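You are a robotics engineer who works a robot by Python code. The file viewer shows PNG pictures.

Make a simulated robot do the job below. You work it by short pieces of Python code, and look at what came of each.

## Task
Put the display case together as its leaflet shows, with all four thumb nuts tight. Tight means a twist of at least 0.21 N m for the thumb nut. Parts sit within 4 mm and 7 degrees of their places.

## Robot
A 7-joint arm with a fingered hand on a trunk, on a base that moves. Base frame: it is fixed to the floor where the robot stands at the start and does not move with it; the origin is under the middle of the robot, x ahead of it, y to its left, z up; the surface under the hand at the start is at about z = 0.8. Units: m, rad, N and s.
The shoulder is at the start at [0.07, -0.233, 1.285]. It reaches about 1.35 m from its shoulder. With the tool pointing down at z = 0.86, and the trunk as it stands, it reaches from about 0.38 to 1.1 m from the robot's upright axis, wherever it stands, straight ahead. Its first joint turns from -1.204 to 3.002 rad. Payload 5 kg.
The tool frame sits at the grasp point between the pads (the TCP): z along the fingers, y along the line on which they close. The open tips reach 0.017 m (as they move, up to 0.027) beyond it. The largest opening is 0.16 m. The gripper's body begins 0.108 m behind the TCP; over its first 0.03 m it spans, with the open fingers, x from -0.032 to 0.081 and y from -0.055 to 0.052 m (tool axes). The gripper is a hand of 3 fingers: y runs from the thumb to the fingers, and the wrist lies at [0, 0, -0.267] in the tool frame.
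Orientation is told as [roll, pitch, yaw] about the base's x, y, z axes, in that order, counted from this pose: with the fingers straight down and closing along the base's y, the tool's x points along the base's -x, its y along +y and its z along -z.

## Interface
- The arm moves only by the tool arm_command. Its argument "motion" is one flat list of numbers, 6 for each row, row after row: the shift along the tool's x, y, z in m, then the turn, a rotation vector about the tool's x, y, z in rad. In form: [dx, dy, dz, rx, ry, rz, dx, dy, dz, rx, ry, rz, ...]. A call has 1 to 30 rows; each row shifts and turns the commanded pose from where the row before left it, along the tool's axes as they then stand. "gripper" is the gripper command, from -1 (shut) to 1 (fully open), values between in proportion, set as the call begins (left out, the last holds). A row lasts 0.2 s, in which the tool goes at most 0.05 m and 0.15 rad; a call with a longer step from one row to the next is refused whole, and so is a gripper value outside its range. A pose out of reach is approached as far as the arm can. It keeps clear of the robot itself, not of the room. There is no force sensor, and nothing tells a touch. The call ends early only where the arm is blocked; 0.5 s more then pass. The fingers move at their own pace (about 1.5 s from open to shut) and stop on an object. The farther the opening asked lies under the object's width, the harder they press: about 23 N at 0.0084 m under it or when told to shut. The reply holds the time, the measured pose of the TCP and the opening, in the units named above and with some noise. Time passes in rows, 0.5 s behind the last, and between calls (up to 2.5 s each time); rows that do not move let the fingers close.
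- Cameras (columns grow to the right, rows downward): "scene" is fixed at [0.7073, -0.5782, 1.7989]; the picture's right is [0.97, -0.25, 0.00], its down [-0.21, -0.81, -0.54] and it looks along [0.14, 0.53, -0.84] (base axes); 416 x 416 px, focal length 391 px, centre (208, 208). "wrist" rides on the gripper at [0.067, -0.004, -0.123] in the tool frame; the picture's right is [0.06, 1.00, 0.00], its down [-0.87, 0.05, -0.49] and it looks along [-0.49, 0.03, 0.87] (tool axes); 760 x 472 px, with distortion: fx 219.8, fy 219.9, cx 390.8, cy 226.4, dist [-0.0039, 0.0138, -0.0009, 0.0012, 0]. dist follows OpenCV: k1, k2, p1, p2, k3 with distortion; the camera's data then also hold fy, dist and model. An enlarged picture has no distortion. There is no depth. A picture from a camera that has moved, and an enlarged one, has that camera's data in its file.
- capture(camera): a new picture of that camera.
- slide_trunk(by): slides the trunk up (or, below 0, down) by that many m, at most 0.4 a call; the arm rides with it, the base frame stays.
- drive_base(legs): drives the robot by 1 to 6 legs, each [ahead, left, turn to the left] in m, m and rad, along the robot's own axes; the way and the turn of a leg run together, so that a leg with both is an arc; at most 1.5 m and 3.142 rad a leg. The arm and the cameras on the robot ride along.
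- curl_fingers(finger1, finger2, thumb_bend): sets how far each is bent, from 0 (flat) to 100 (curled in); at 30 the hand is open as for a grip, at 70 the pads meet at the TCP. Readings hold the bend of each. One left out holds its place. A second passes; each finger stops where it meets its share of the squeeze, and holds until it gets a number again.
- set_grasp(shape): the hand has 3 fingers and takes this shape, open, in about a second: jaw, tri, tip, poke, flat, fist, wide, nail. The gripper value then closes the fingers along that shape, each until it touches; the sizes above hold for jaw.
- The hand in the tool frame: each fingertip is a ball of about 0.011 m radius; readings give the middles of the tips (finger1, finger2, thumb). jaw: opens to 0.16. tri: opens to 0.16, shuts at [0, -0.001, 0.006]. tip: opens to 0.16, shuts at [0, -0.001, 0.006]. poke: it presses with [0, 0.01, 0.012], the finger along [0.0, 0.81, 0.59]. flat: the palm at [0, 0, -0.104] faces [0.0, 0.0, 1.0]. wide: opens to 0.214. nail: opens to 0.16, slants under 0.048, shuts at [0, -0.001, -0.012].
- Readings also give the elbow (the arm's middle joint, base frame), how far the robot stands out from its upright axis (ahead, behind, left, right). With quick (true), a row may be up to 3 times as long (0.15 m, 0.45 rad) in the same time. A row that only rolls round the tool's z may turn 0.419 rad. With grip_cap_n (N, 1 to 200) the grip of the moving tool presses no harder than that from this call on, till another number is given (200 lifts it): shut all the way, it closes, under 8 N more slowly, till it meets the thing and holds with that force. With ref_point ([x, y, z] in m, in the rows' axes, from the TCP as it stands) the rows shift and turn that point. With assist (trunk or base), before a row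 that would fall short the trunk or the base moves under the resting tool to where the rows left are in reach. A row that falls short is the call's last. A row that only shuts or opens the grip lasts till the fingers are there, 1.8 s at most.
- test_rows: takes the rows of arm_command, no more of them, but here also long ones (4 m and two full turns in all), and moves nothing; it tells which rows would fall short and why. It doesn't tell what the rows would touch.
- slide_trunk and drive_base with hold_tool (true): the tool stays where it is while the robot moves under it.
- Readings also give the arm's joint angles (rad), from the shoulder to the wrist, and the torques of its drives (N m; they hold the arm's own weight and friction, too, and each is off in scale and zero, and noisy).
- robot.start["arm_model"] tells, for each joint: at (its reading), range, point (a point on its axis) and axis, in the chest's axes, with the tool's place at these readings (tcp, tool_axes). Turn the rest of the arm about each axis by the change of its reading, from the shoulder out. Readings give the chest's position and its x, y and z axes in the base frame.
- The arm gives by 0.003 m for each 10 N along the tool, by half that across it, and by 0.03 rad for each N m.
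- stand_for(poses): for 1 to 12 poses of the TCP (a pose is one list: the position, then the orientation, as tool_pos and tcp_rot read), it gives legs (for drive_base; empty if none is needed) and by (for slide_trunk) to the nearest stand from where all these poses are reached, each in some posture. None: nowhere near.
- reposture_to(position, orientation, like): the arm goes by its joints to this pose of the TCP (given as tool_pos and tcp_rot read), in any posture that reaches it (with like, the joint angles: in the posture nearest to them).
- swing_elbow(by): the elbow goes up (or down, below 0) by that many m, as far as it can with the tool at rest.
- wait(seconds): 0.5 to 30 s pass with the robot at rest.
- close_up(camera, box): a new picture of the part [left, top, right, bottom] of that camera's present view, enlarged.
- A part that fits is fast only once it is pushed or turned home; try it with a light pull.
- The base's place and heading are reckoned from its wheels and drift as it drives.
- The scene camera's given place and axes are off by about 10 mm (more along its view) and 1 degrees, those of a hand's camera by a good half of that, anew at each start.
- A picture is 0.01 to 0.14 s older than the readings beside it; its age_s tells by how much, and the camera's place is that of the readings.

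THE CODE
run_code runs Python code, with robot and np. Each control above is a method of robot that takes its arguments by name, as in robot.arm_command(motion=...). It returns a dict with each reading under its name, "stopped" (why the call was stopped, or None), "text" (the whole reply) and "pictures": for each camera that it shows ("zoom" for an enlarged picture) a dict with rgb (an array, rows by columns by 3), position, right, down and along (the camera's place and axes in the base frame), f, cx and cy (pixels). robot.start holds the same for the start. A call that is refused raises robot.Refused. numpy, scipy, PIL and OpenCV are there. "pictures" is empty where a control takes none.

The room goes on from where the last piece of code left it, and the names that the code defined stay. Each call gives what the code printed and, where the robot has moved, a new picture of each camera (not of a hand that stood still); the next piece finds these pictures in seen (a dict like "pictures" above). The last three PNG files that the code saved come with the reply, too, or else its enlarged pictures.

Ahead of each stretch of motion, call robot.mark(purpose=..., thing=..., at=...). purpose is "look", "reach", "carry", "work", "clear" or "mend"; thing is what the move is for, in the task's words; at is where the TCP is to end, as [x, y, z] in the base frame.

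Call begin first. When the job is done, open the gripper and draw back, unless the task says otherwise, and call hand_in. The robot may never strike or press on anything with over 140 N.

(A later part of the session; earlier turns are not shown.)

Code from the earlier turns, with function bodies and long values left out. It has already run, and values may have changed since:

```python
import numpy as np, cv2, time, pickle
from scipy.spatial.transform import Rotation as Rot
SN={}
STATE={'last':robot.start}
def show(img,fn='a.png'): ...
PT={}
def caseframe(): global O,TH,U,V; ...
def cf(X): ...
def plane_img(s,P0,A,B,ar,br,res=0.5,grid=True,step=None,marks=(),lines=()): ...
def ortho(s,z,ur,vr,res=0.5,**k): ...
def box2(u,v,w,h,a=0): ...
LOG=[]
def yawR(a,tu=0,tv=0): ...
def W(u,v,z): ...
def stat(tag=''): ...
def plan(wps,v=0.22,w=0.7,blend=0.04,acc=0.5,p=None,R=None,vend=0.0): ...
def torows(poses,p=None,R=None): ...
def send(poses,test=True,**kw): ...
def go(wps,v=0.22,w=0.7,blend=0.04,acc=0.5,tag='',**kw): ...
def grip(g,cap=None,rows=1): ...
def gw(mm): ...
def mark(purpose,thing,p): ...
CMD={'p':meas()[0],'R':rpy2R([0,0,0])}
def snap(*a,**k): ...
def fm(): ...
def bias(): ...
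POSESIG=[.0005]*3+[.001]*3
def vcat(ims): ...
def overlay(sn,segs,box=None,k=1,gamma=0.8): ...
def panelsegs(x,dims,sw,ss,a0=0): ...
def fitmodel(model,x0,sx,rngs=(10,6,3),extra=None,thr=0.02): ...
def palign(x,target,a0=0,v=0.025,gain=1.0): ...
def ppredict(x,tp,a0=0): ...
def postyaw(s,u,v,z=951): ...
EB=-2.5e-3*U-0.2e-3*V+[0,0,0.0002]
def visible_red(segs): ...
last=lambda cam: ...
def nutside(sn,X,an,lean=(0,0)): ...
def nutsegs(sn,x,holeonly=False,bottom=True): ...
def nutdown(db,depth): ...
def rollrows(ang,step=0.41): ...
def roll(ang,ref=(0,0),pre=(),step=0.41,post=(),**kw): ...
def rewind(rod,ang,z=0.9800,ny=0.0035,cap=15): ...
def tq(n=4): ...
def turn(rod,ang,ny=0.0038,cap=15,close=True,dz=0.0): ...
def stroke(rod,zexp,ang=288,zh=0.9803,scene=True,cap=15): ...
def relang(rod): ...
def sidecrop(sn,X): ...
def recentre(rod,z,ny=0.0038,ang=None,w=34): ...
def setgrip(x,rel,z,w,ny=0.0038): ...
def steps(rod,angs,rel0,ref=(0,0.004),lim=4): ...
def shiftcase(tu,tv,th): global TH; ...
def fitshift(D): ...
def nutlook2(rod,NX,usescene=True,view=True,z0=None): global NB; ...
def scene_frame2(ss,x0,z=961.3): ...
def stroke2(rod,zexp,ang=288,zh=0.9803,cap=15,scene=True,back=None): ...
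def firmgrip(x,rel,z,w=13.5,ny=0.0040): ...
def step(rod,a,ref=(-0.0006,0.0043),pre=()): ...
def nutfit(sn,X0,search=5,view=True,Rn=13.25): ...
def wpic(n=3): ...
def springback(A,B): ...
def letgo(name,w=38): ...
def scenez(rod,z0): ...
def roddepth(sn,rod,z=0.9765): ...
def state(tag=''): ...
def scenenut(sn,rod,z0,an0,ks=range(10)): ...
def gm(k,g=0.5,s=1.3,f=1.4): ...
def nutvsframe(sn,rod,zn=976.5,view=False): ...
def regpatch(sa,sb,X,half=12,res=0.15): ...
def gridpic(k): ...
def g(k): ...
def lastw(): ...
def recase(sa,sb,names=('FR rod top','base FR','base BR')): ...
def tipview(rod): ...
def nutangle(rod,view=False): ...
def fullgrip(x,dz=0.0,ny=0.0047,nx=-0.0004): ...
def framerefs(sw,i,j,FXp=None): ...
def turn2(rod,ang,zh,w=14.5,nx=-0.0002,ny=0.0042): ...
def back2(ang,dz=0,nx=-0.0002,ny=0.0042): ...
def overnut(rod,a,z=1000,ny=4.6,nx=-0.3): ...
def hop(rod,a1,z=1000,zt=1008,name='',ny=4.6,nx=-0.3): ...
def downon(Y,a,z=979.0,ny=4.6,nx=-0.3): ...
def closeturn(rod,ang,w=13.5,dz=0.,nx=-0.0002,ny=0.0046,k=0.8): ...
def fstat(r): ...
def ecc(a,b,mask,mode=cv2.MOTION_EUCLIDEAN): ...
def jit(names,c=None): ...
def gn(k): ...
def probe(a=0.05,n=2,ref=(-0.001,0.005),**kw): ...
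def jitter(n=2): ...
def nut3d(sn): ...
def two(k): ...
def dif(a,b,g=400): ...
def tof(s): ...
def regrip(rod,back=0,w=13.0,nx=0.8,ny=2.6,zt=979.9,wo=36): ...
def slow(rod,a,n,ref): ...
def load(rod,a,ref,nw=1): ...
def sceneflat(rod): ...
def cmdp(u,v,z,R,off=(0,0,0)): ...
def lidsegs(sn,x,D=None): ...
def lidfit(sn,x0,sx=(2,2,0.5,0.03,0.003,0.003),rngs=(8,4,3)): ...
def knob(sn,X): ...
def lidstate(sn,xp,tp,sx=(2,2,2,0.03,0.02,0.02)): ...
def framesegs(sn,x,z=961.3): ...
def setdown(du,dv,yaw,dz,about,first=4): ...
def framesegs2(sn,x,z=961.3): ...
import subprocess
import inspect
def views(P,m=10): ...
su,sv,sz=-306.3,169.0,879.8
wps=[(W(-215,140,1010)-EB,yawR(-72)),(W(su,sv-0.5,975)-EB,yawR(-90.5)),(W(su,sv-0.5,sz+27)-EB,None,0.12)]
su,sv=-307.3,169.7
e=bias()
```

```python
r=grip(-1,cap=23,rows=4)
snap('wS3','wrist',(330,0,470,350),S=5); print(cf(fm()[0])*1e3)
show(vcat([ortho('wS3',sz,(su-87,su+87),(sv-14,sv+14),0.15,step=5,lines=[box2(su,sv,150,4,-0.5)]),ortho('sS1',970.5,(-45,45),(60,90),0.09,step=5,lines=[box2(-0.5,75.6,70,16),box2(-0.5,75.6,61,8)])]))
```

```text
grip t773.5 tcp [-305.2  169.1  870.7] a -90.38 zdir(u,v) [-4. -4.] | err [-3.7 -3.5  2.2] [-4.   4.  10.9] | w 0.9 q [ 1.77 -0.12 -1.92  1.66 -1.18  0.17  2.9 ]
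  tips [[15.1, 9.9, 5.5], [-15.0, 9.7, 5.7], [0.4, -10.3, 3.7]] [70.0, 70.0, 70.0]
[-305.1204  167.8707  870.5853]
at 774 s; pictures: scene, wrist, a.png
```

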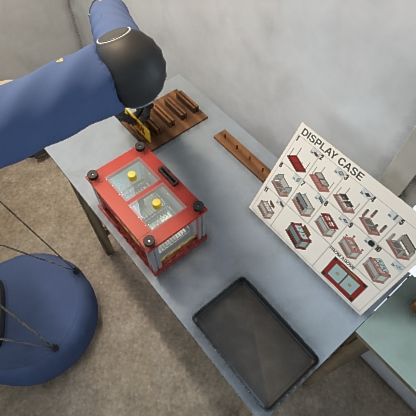

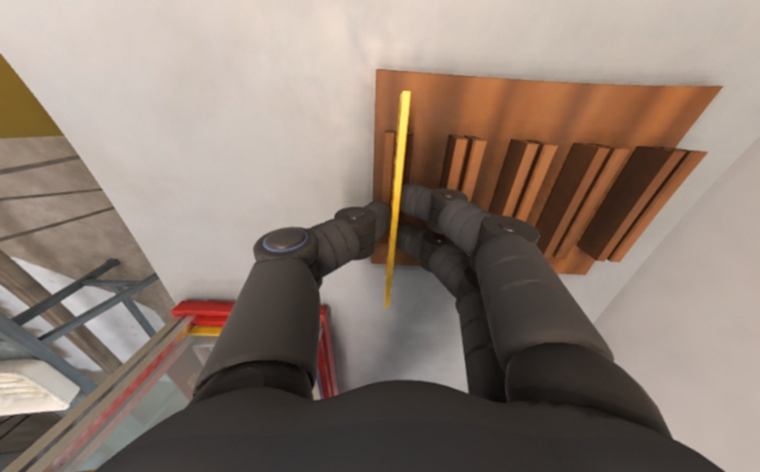

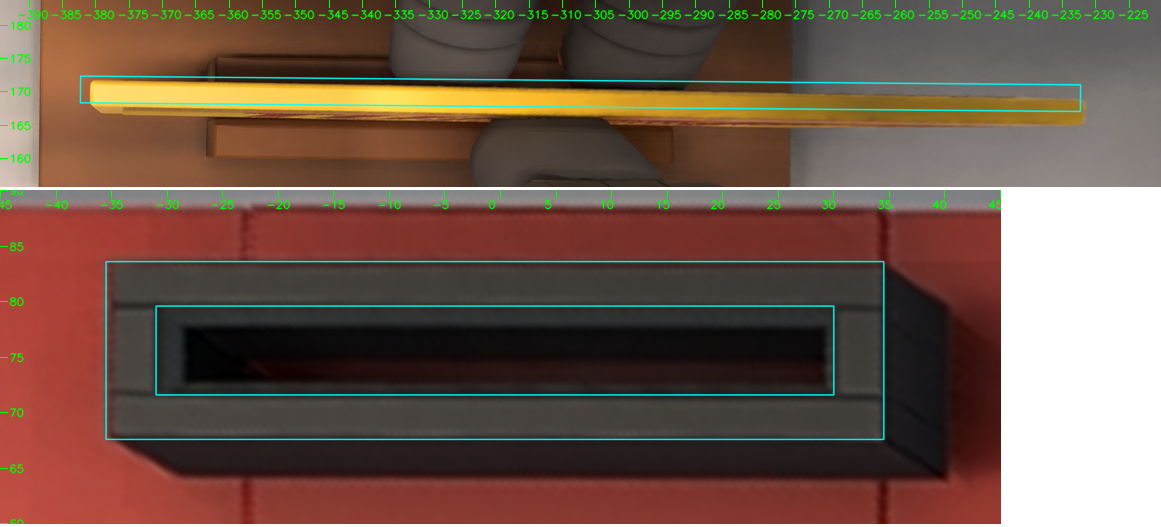

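```python
mark('carry','sign',W(0,75.5,1016))
pa=CMD['p'].copy(); Rg=yawR(-90.1,0.05,0)
ph=cmdp(1.0,75.0,1054,Rg)
wps=[(pa+[0,0,0.028],None,0.06),(np.r_[pa[:2],1.0]+0.012*U,None),(W(-235,150,1058),yawR(-90.5,0.025,0)),(ph,Rg)]
r=go(wps,v=0.22,w=0.5,blend=[0.01,0.04,0.04],acc=0.45)
snap('wS4','wrist',(330,40,470,350),S=5); snap('sS4','scene',(130,115,200,205),S=6); print(cf(fm()[0])*1e3)
show(cv2.resize(SN['sS4']['img'].astype(np.uint8),None,fx=1.8,fy=1.8,interpolation=cv2.INTER_CUBIC),'b.png')
show(ortho('wS4',970.5,(-70,70),(58,93),0.12,step=5,lines=[box2(-0.2,75.5,70,16),box2(-0.2,75.5,61,8)]))
```

```text
t776.7 tcp [   1.2   75.2 1054.5] a -89.86 zdir(u,v) [-2.1 49. ] | err [-2.4 -1.4  3. ] [-1.   1.9  4.2] | w 0.9 q [ 2.09  0.46 -1.95  2.04 -1.22  0.3   2.67]
[   0.9465   74.822  1054.3711]
at 777 s; pictures: scene, wrist, b.png, a.png
```

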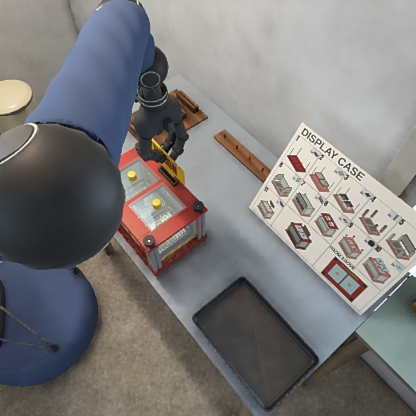

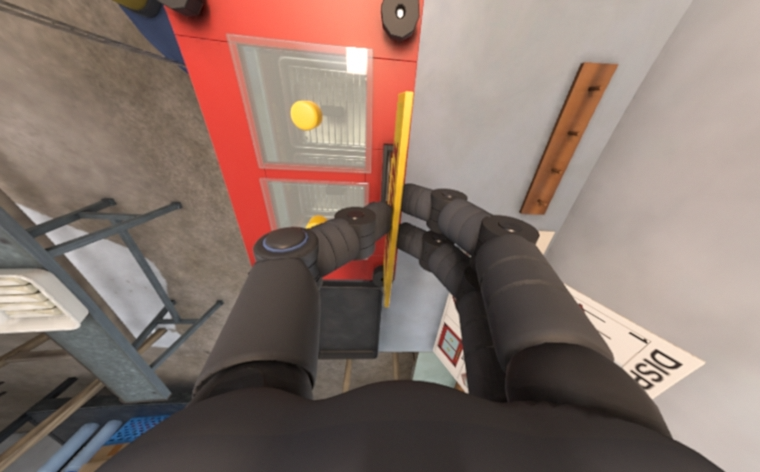

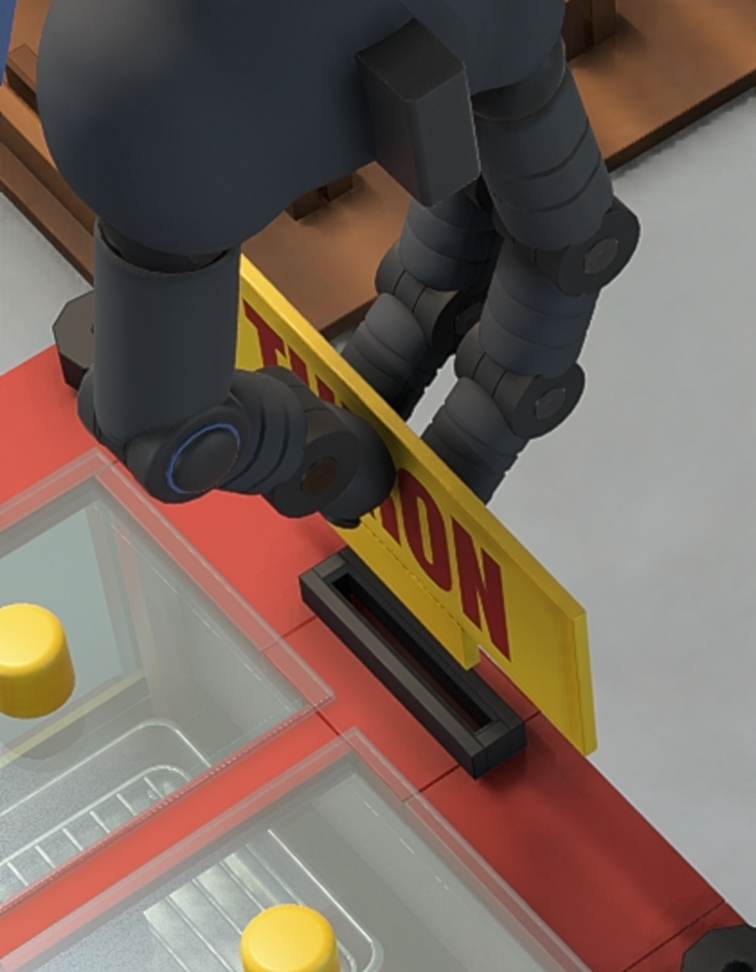

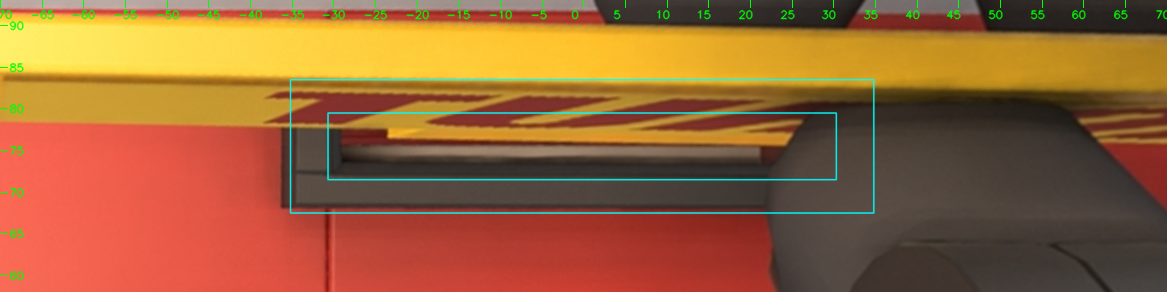

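```python
print(POSESIG)
HU,HV,HZ=-0.2,75.5,970.5
def signsegs(x,d,sw,ss,tab=True):
    L,H,T,TW=d; t=2.0; P=panelsegs(x,(L,H,4),sw,ss); Lh=L/2; S=[]
    if sw:
        S+=[(sw,P(-Lh+4,t,0),P(-32,t,0),6),(sw,P(35,t,0),P(Lh-4,t,0),5),(sw,P(-Lh+4,-t,0),P(-32,-t,0),5),
            (sw,P(-Lh,-1.2,0),P(-Lh,1.2,0),2),(sw,P(Lh,-1.2,0),P(Lh,1.2,0),2),
            (sw,P(-Lh+3,-t,-H),P(-32,-t,-H),8)]
        if tab: S+=[(sw,P(-TW/2+3,-t,-H-T),P(8,-t,-H-T),8)]
    if ss:
        S+=[(ss,P(-Lh+8,t,0),P(-35,t,0),4),(ss,P(30,t,0),P(Lh-3,t,0),5),(ss,P(25,-t,0),P(Lh-3,-t,0),5),
            (ss,P(Lh,t,-4),P(Lh,t,-H+4),6),(ss,P(Lh,-t,-4),P(Lh,-t,-H+4),4),(ss,P(TW/2+9,-t,-H),P(Lh-3,-t,-H),8),(ss,P(Lh,-1.2,-H),P(Lh,1.2,-H),2)]
        if tab: S+=[(ss,P(-18,-t,-H-T),P(TW/2-3,-t,-H-T),8),(ss,P(TW/2,t,-H-T+1),P(TW/2,t,-H-T+5),2),(ss,P(TW/2,-t,-H-T+2),P(TW/2,-t,-H-3),3)]
    return S
def holdsegs(sw):
    return [(sw,W(HU-33,HV-8,HZ),W(HU+10,HV-8,HZ),8),(sw,W(HU-35,HV-7,HZ),W(HU-35,HV+1,HZ),3),(sw,W(HU-33,HV-4,HZ),W(HU+10,HV-4,HZ),6)]
x0=np.array([0,75.5,1063.3,0,0,0]); 
S=signsegs(x0,(150,53.5,18,56),'wS4','sS4')+holdsegs('wS4')
show(overlay('sS4',S,(100,110,370,460),3),'b.png'); show(np.ascontiguousarray(np.rot90(overlay('wS4',S,(230,230,450,1400),1.2))),'a.png')
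```

```text
[0.0005, 0.0005, 0.0005, 0.001, 0.001, 0.001]
at 777 s; pictures: b.png, a.png
```

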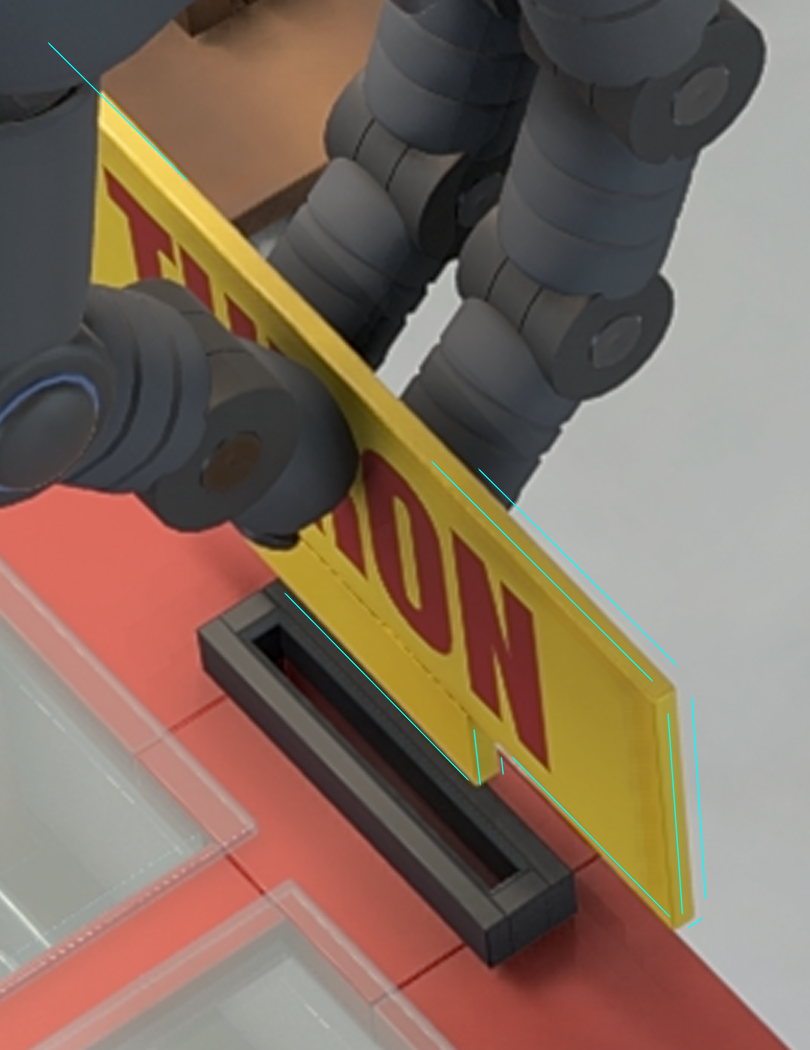

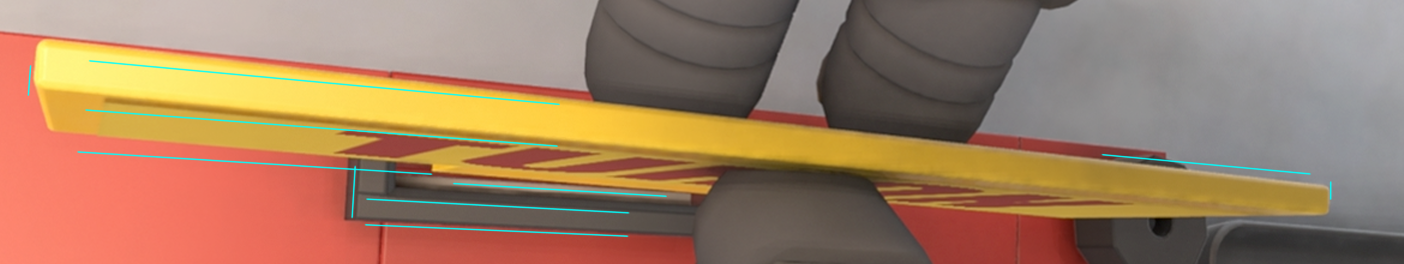

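```python
def signfit(sw,ss,x0,d0,fitd=False,tab=True,hold=True,rngs=(8,5,3),sx=(2,2,1,.02,.02,.04)):
    def model(x):
        if sw: SN[sw]['d']=x[6:12]
        S=signsegs(x[:6],x[12:16],sw,ss,tab)
        if sw and hold: S+=holdsegs(sw)
        return S
    x,sd,m=fitmodel(model,np.r_[x0,np.zeros(6),d0],np.r_[sx,POSESIG,[0.7,1.5,2,0.7] if fitd else [1e-3]*4],rngs=rngs)
    L,H,T,TW=x[12:16]; P=panelsegs(x[:6],(L,H,4),sw,ss); e=[cf(P(s*TW/2,0,-H-T))*1e3 for s in(-1,1)]
    print('top',np.round(x[:3],2),'yaw,pitch,lean',np.round(x[3:6]*1e3,1),'d',np.round(x[6:12]*1e3,1),'dims',np.round(x[12:],1),'med %.2f'%m,'\n tab ends',np.round(e[0],1),np.round(e[1],1),'sd',np.round(sd[:6]*[1,1,1,1e3,1e3,1e3],1))
    return x[:6],x[12:16],model(x),e
xs,ds,S,e=signfit('wS4','sS4',[-0.3,75.3,1063,-0.024,0,-0.015],(149.5,53.5,18,56),fitd=True,rngs=(10,6,3))
show(overlay('sS4',S,(100,110,370,460),3),'b.png'); show(np.ascontiguousarray(np.rot90(overlay('wS4',S,(230,230,450,1400),1.2))),'a.png')
```

```text
top [   0.65   74.82 1063.72] yaw,pitch,lean [-22.6   4.2  -9.9] d [-0.5  0.6  0.4 -0.8 -0.2  0. ] dims [149.   52.3  17.9  55.7] med 0.30 
 tab ends [-27.5  76.2 993.6] [ 28.2  74.9 993.4] sd [0.2 0.1 0.5 1.6 7.9 2.1]
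at 777 s; pictures: b.png, a.png
```

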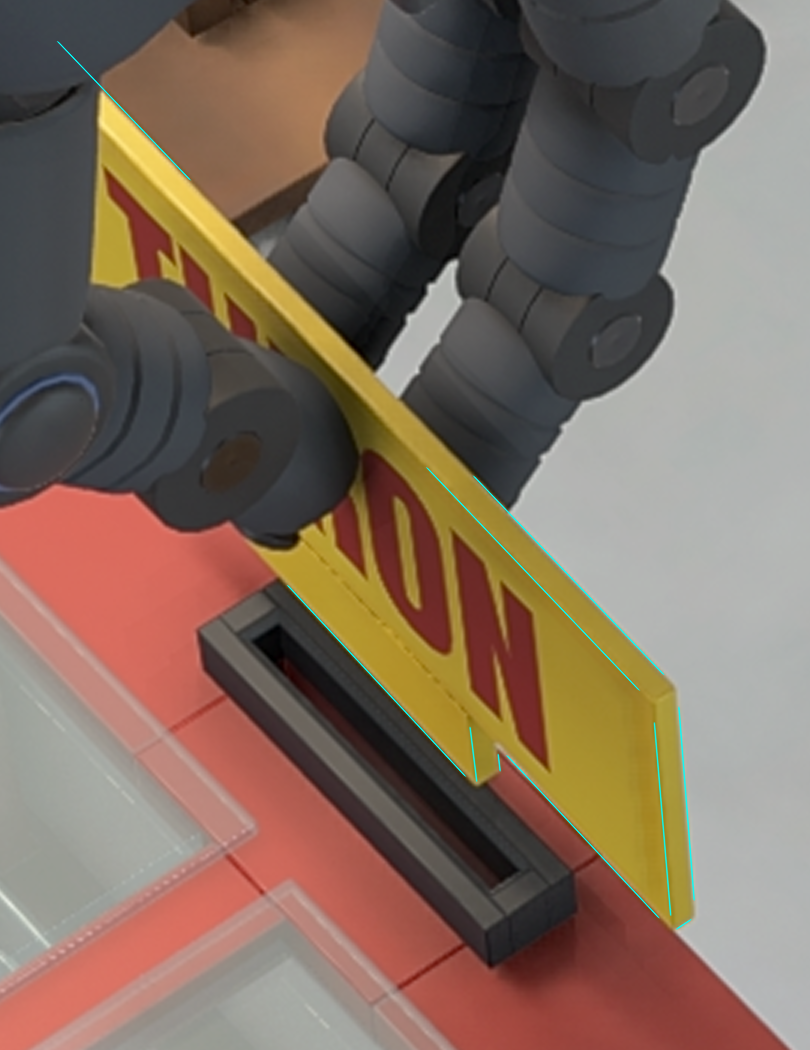

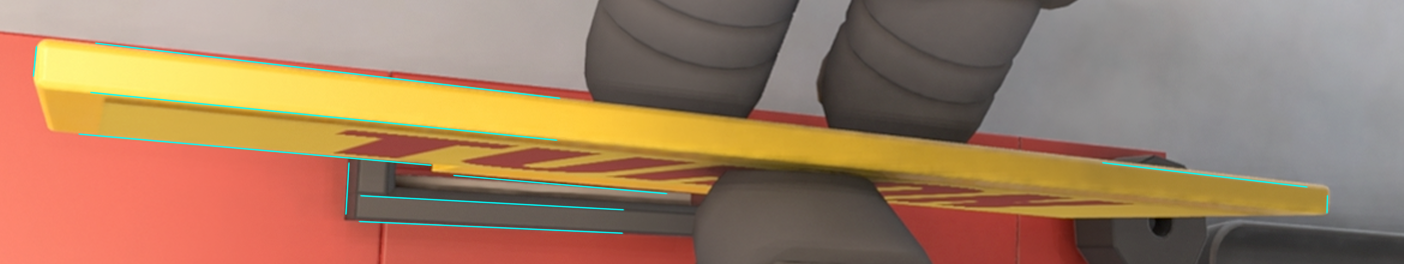

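```python
tpS=fm(); xS=xs.copy()
xx=xs.copy(); xx[3]+=0.003; xx[4]*=0.5
palign(xx,(-0.1,75.5,974.5+70.2),v=0.04)
snap('wS5','wrist',(330,40,470,350),S=5); snap('sS5','scene',(130,115,200,205),S=6); print(cf(fm()[0])*1e3)
xp=ppredict(xS,tpS); print(np.round(xp,3))
xs,_,S,e=signfit('wS5','sS5',xp,ds,sx=(1.5,1.5,0.7,.01,.01,.02),rngs=(5,3))
show(overlay('sS5',S,(100,130,370,470),3),'b.png'); show(np.ascontiguousarray(np.rot90(overlay('wS5',S,(230,230,450,1400),1.2))),'a.png')
```

```text
t777.8 tcp [  -0.3   75.5 1033.5] a -88.71 zdir(u,v) [ 2.1 41. ] | err [-3.2 -1.7  1. ] [ 1.  -1.1  4.5] | w 0.9 q [ 2.06  0.45 -1.96  2.04 -1.21  0.28  2.66]
[  -0.4162   74.9464 1033.5787]
[  -0.76    75.022 1042.921   -0.003   -0.001   -0.001]
top [  -0.58   75.22 1042.59] yaw,pitch,lean [ 2.7  3.4 -2.6] d [-0.5  0.2  0.1 -0.1 -0.4 -0.1] dims [149.   52.3  17.9  55.7] med 0.33 
 tab ends [-28.7  75.3 972.5] [ 27.   75.5 972.3] sd [0.2 0.1 0.3 1.4 5.6 1.5]
at 778 s; pictures: scene, wrist, b.png, a.png
```

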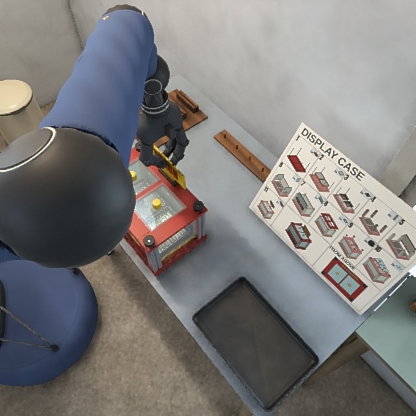

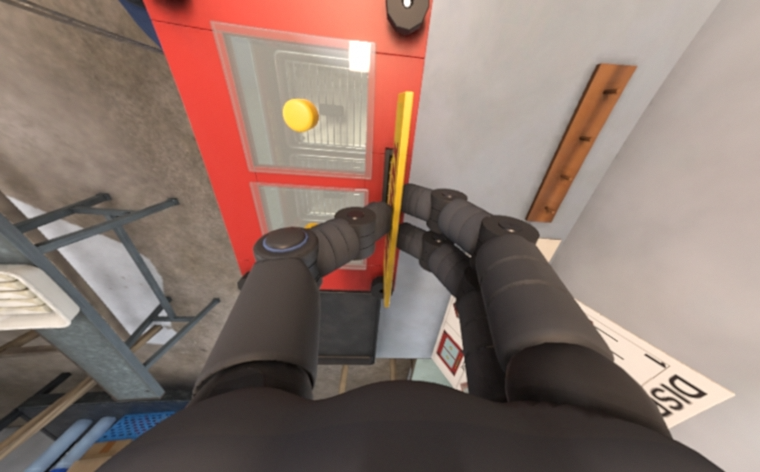

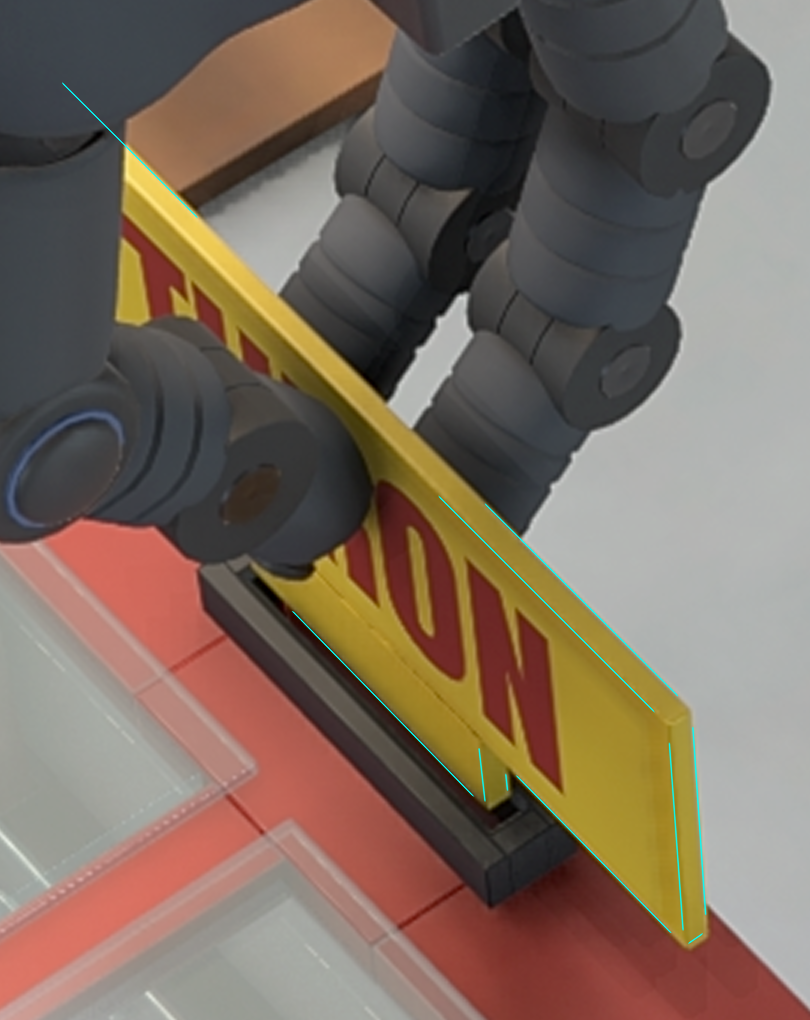

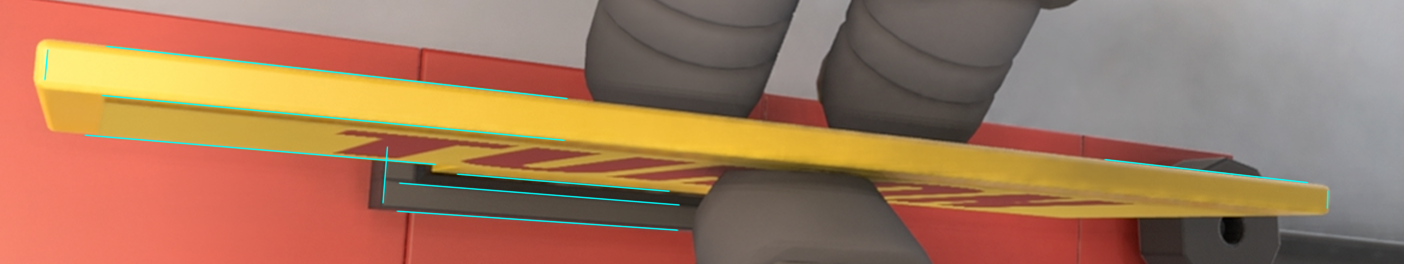

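```python
pb=CMD['p']+(0.6*U+0.1*V)*1e-3; Rb=Rot.from_rotvec([0,0,-0.003]).as_matrix()@CMD['R']
go([(pb-[0,0,0.003],Rb),(pb-[0,0,0.0195],Rb)],v=0.02,acc=0.15,blend=0.001)
print(STATE['last']['joint torques'])
snap('wS6','wrist',(330,40,470,350),S=5); snap('sS6','scene',(130,115,200,205),S=6); print(cf(fm()[0])*1e3)
xp=ppredict(xS,tpS); print(np.round(xp,3))
xs,_,S,e=signfit('wS6','sS6',xp,ds,tab=False,sx=(1.5,1.5,1.5,.01,.01,.02),rngs=(5,3))
show(overlay('sS6',S,(100,130,370,470),3),'b.png'); show(np.ascontiguousarray(np.rot90(overlay('wS6',S,(230,230,450,1400),1.2))),'a.png')
```

```text
t779.3 tcp [   1.3   77.  1016.6] a -88.77 zdir(u,v) [ 3.1 43.1] | err [-2.2 -0.2  3.6] [ 3.  -2.1  6.5] | w 0.6 q [ 2.05  0.45 -1.98  2.04 -1.2   0.25  2.66]
[46.69, -3.58, 24.38, -13.01, -0.22, -0.2, -0.39]
[   1.0384   75.8538 1016.2896]
[   0.68    75.905 1025.631   -0.003   -0.003   -0.004]
top [   0.48   75.74 1024.52] yaw,pitch,lean [-0.1 -1.2  7.4] d [-0.6 -0.3  0.6  0.4 -0.7  0.5] dims [149.   52.3  17.9  55.7] med 0.58 
 tab ends [-27.3  75.2 954.3] [ 28.4  75.2 954.3] sd [0.2 0.1 0.5 1.6 7.3 2.2]
at 779 s; pictures: scene, wrist, b.png, a.png
```

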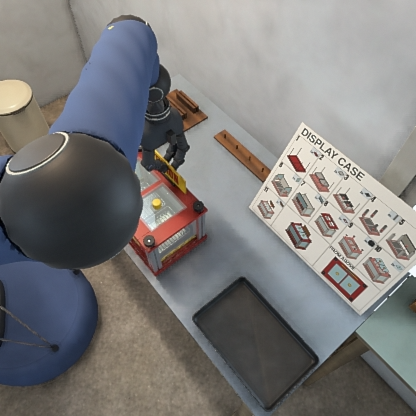

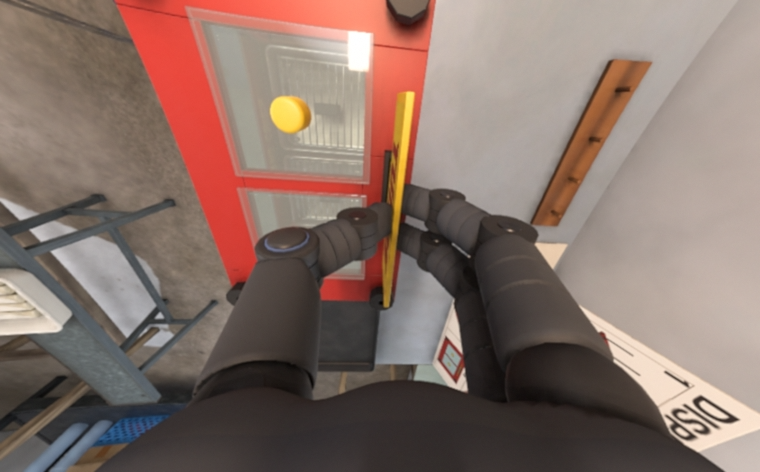

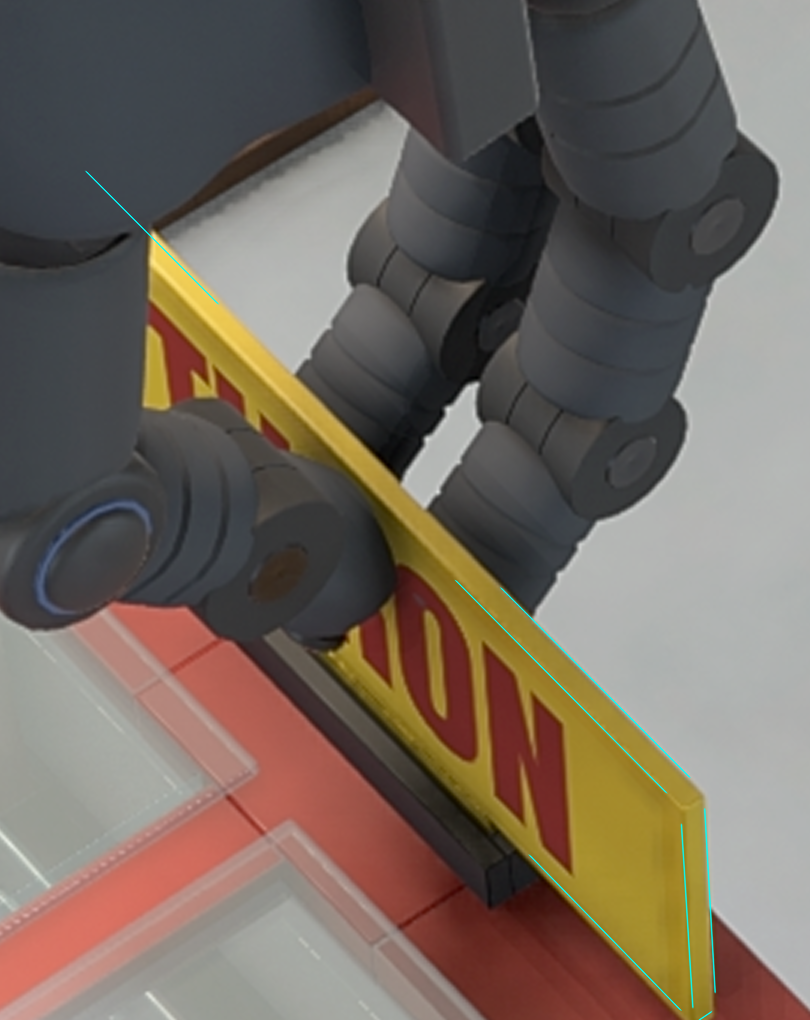

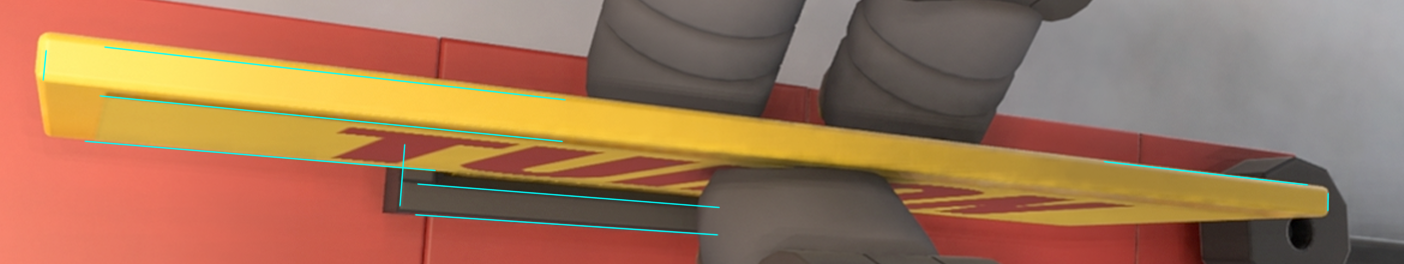

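```python
for L in LOG[-4:]: print(round(L['t'],1),L['joint torques'],np.round(cf(np.array(L['tool_pos']))*1e3,1),np.round(cf(L['cmd'][0])*1e3,1) if 'cmd' in L else '',L['fingertips'])
show(vcat([plane_img(s,W(0,73.6,0),U,np.array([0,0,1.]),(-40,85),(950,1035 if s=='sS6' else 1000),0.125,step=5) for s in ('sS6',)]))
show(ortho('wS4',955,(-45,45),(62,90),0.08,step=5),'b.png')
```

```text
773.5 [52.41, 3.5, 26.98, -8.01, -0.18, 0.09, -0.33] [-305.2  169.1  870.7]  [[0.0151, 0.0099, 0.0055], [-0.015, 0.0097, 0.0057], [0.0004, -0.0103, 0.0037]]
776.7 [46.5, -4.01, 24.91, -13.8, -0.15, -0.19, -0.29] [   1.2   75.2 1054.5] [   3.6   76.6 1051.5] [[0.0152, 0.0099, 0.0052], [-0.0155, 0.0093, 0.0064], [0.0004, -0.0103, 0.0037]]
777.8 [48.96, -3.43, 25.62, -11.82, -0.28, -0.42, -0.28] [  -0.3   75.5 1033.5] [   2.9   77.2 1032.5] [[0.0152, 0.0099, 0.0052], [-0.0155, 0.0093, 0.0064], [0.0004, -0.0103, 0.0037]]
779.3 [46.69, -3.58, 24.38, -13.01, -0.22, -0.2, -0.39] [   1.3   77.  1016.6] [   3.5   77.3 1013. ] [[0.0145, 0.0081, 0.0054], [-0.0152, 0.0075, 0.0055], [0.0002, -0.009, 0.0032]]
at 779 s; pictures: a.png, b.png
```

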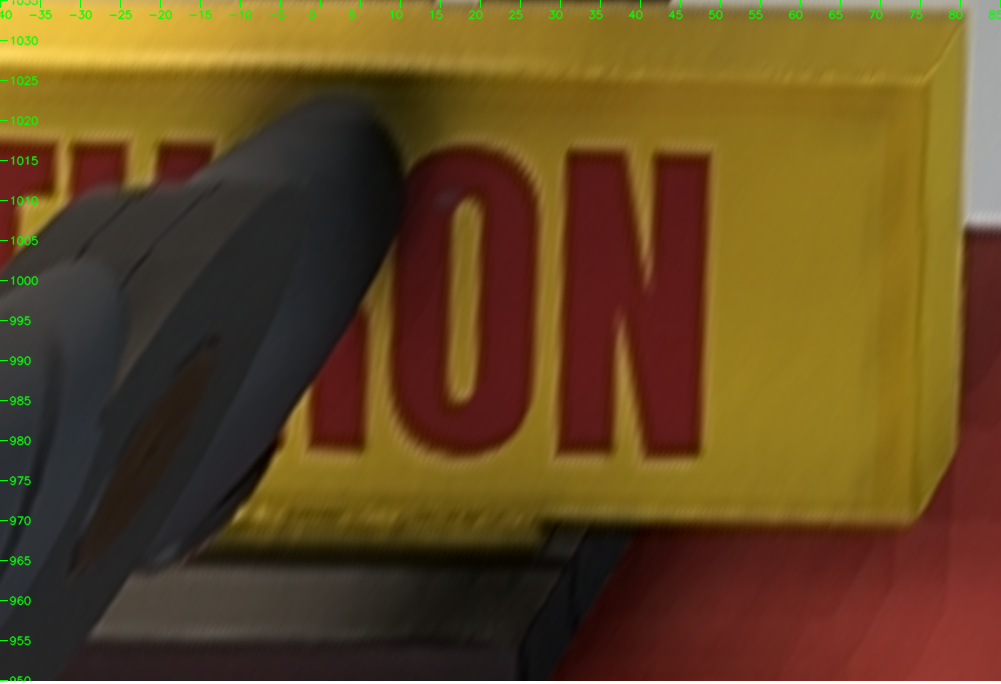

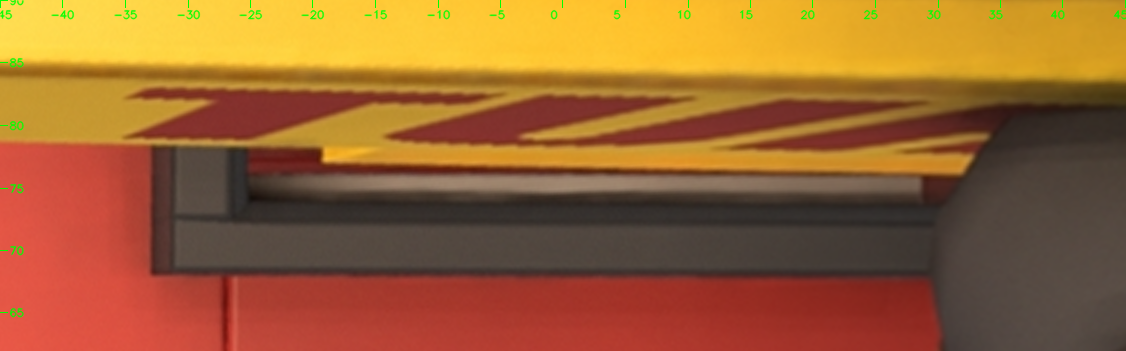

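```python
pr=CMD['p'].copy(); Rr=CMD['R'].copy()
mark('clear','sign',pr+[0,0,0.045])
poses=[(pr,Rr)]*3+plan([(pr+[0,0,0.045]-0.001*V,None)],v=0.12,acc=0.35)
r=send(poses,gripper=gw(30)); stat('clear')
snap('wS7','wrist',(330,40,470,350),S=5); snap('sS7','scene',(130,115,200,215),S=6); print(cf(fm()[0])*1e3)
xs,_,S,e=signfit('wS7','sS7',[0,75.5,1023.5,0,0,0],ds,tab=False,hold=False,sx=(1.5,1.5,1.5,.01,.01,.03),rngs=(6,4,3))
show(overlay('sS7',S,(100,160,370,500),3),'b.png'); show(np.ascontiguousarray(np.rot90(overlay('wS7',S,(230,230,450,1400),1.2))),'a.png')
```

```text
clear t782.1 tcp [   0.6   75.6 1060.2] a -88.77 zdir(u,v) [ 3.1 43.1] | err [-2.9 -0.7  2.2] [ 3.  -2.1  6.5] | w 29.3 q [ 2.1   0.46 -1.95  2.03 -1.23  0.32  2.65]
[   0.9738   75.1316 1059.9077]
top [   0.59   75.22 1024.05] yaw,pitch,lean [-4.8 -7.4  4.8] d [-0.8 -0.   0.6  0.1 -0.8  0.1] dims [149.   52.3  17.9  55.7] med 0.26 
 tab ends [-26.7  75.  953.6] [ 29.   74.7 954.1] sd [0.4 0.2 0.6 1.7 6.8 2.3]
at 782 s; pictures: scene, wrist, b.png, a.png
```

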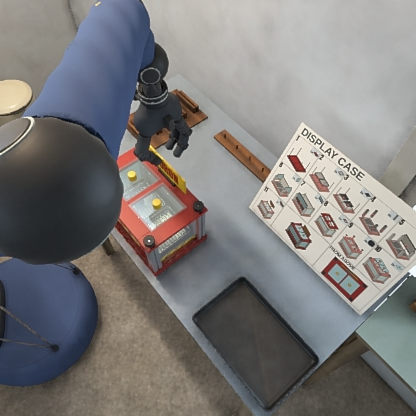

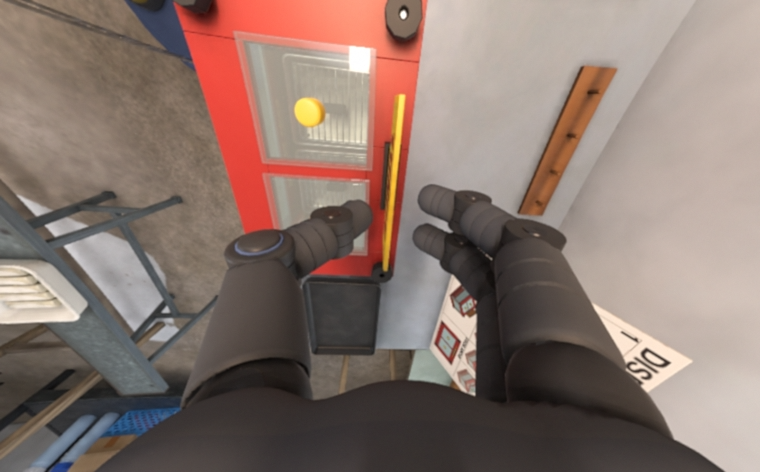

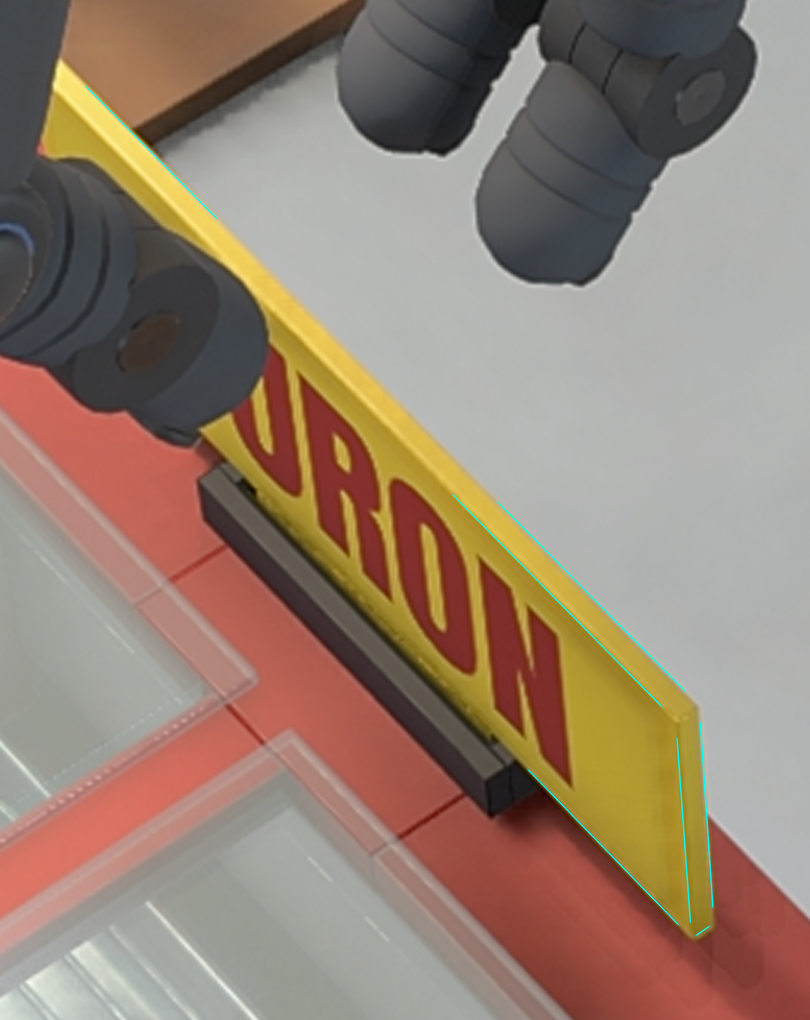

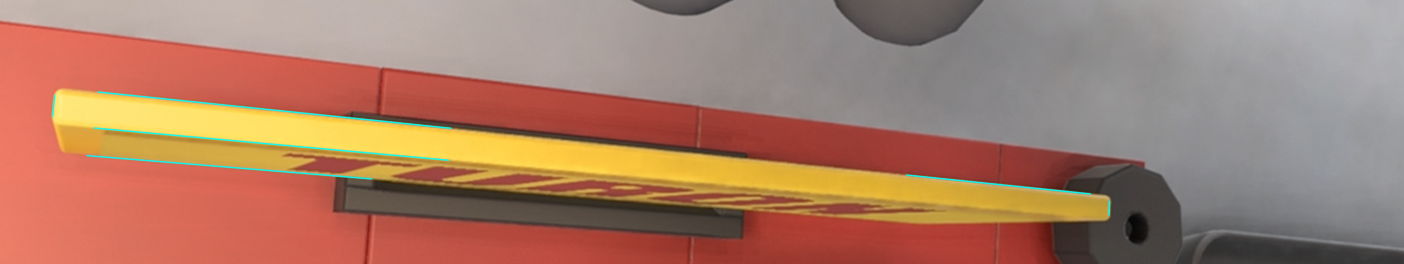

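```python
pe=W(-260,70,1130)
mark('clear','display case',pe)
r=go([(CMD['p']+[0,0,0.05],None),(pe,yawR(-60))],v=0.22,w=0.5,blend=0.04,gripper=1.0)
snap('sZ','scene',(80,125,218,278),S=6); snap('wZ','wrist',None,S=2)
show(SN['sZ']['img'].astype(np.uint8),'b.png'); show(SN['wZ']['img'].astype(np.uint8),'a.png')
```

```text
t784.6 tcp [-262.6   66.8 1132.1] a -59.61 zdir(u,v) [ 0.4 -6.7] | err [-2.6 -3.2  2.1] [-6.7 -0.4  6.8] | w 159.4 q [ 2.17  0.07 -1.75  1.96 -1.21  0.51  2.51]
at 785 s; pictures: scene, wrist, b.png, a.png
```

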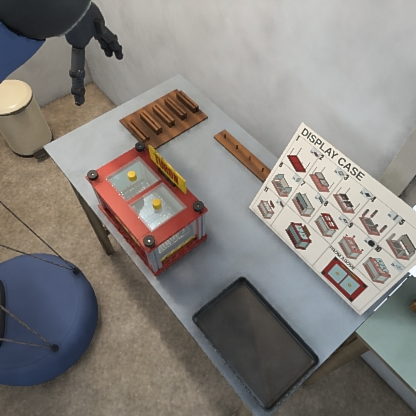

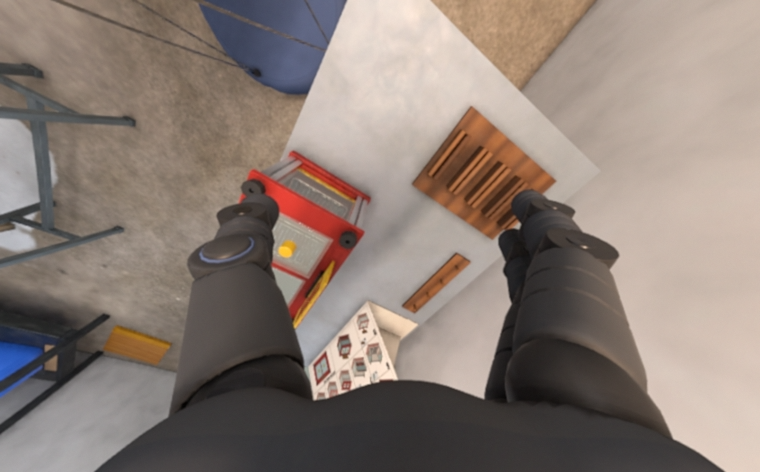

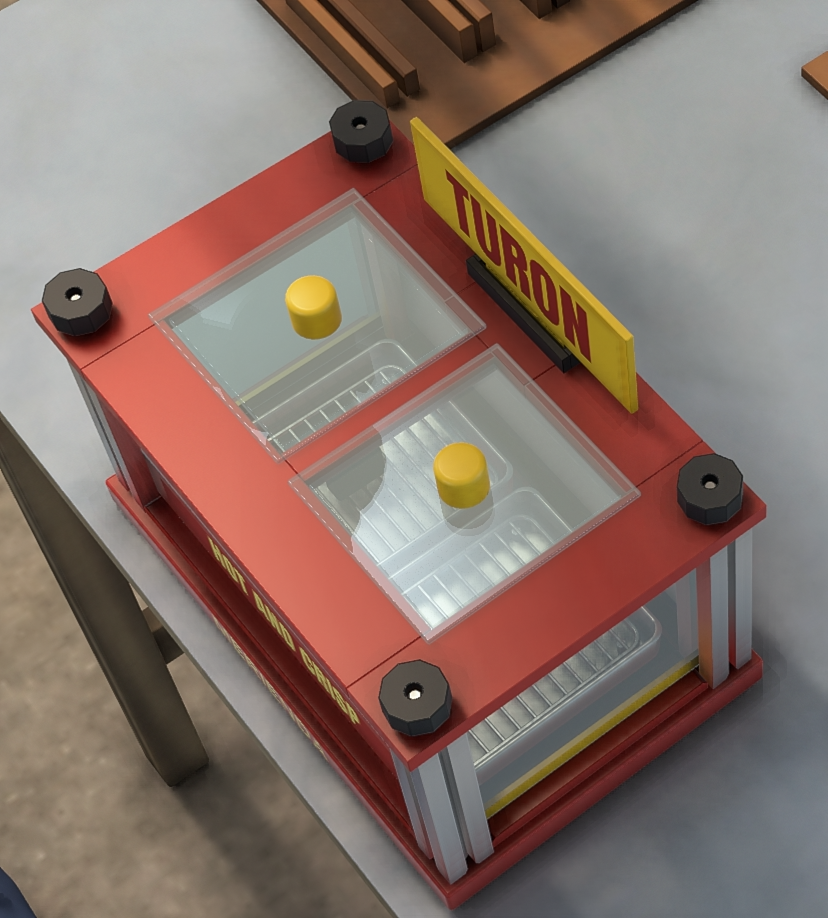

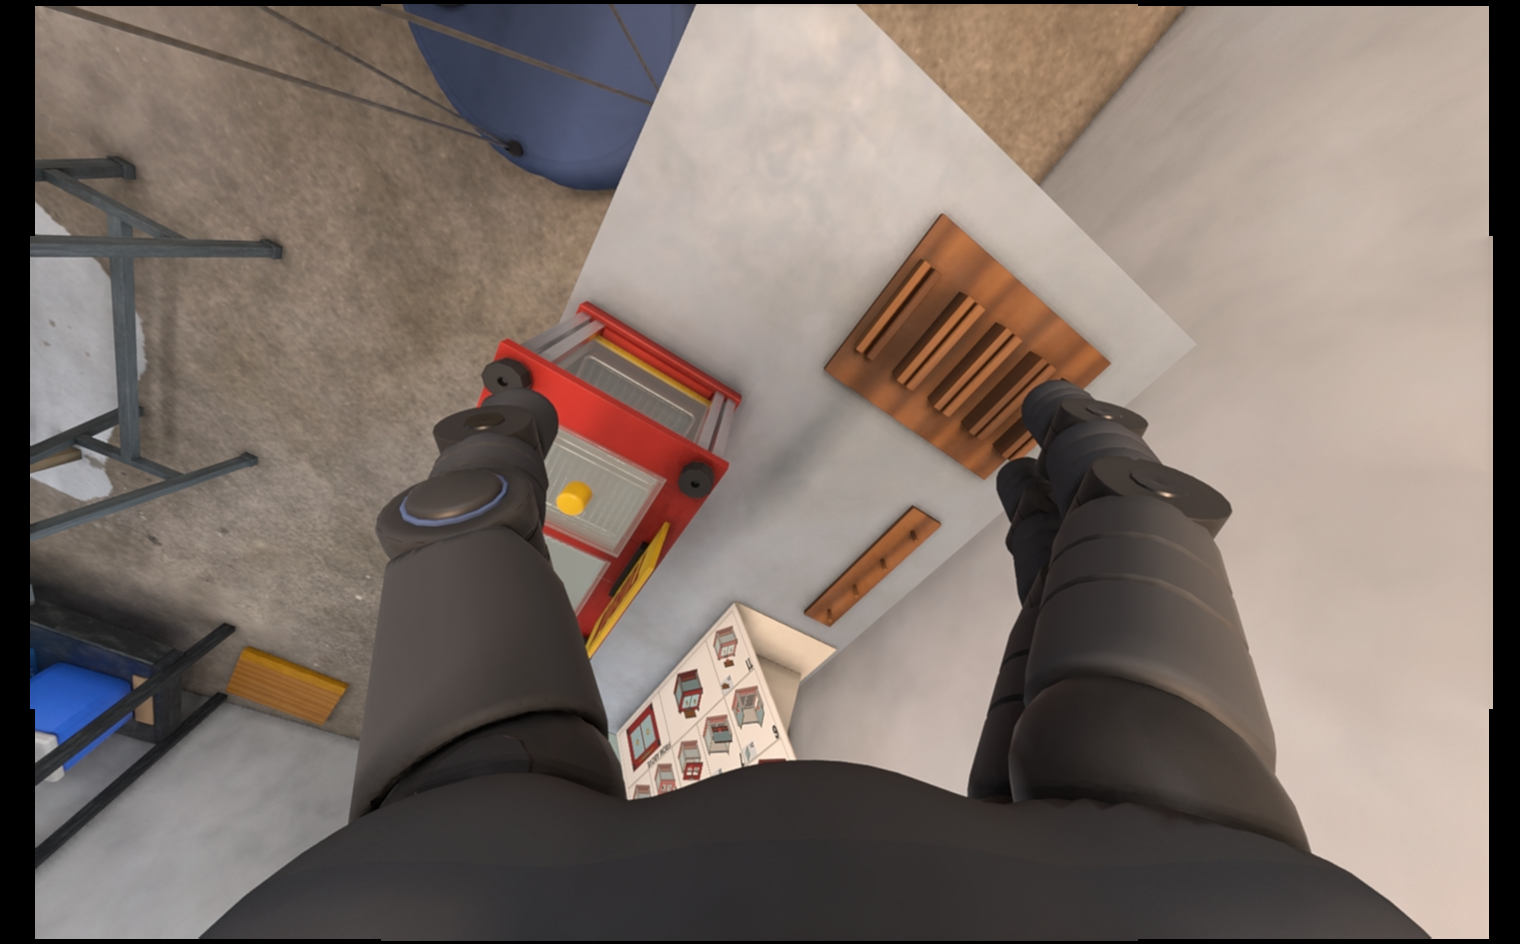

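```python
snap('sLf','scene',(245,118,416,320),S=6)
im=SN['sLf']['img'].astype(np.uint8)
# rectify leaflet
src=np.float32([[303,122],[416+38,212],[366,315],[249,207]]); 
show(im,'a.png')
snap('wZ2','wrist',(235,140,385,260),S=6)
show(SN['wZ2']['img'].astype(np.uint8),'b.png')
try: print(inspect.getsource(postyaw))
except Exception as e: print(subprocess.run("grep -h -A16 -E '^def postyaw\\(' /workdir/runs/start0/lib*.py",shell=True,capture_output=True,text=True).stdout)
for k in ('rFL','rBL','rFR','rBR'): print(k,np.round(cf(PT[k])*1e3,1))
show(cv2.resize(SN['sZ']['img'][480:915,360:800].astype(np.uint8),None,fx=2.4,fy=2.4,interpolation=cv2.INTER_CUBIC),'c.png')
```

```text
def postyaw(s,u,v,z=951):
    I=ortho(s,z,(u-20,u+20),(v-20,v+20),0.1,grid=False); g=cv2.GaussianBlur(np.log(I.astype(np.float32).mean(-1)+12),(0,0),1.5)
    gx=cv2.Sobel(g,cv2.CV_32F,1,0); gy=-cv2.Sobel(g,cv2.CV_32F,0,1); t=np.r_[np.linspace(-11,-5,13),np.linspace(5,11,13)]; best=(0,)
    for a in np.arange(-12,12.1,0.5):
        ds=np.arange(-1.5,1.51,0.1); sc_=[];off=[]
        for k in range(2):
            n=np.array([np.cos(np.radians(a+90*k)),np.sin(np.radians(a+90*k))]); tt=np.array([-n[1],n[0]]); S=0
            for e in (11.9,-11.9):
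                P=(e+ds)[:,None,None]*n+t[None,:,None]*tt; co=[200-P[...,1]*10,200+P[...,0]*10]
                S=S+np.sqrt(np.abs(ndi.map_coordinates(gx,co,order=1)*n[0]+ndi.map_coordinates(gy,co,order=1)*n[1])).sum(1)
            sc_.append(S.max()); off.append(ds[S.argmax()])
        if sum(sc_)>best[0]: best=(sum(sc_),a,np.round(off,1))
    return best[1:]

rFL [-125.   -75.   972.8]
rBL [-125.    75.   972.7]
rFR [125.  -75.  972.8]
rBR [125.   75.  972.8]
at 785 s; pictures: a.png, b.png, c.png
```

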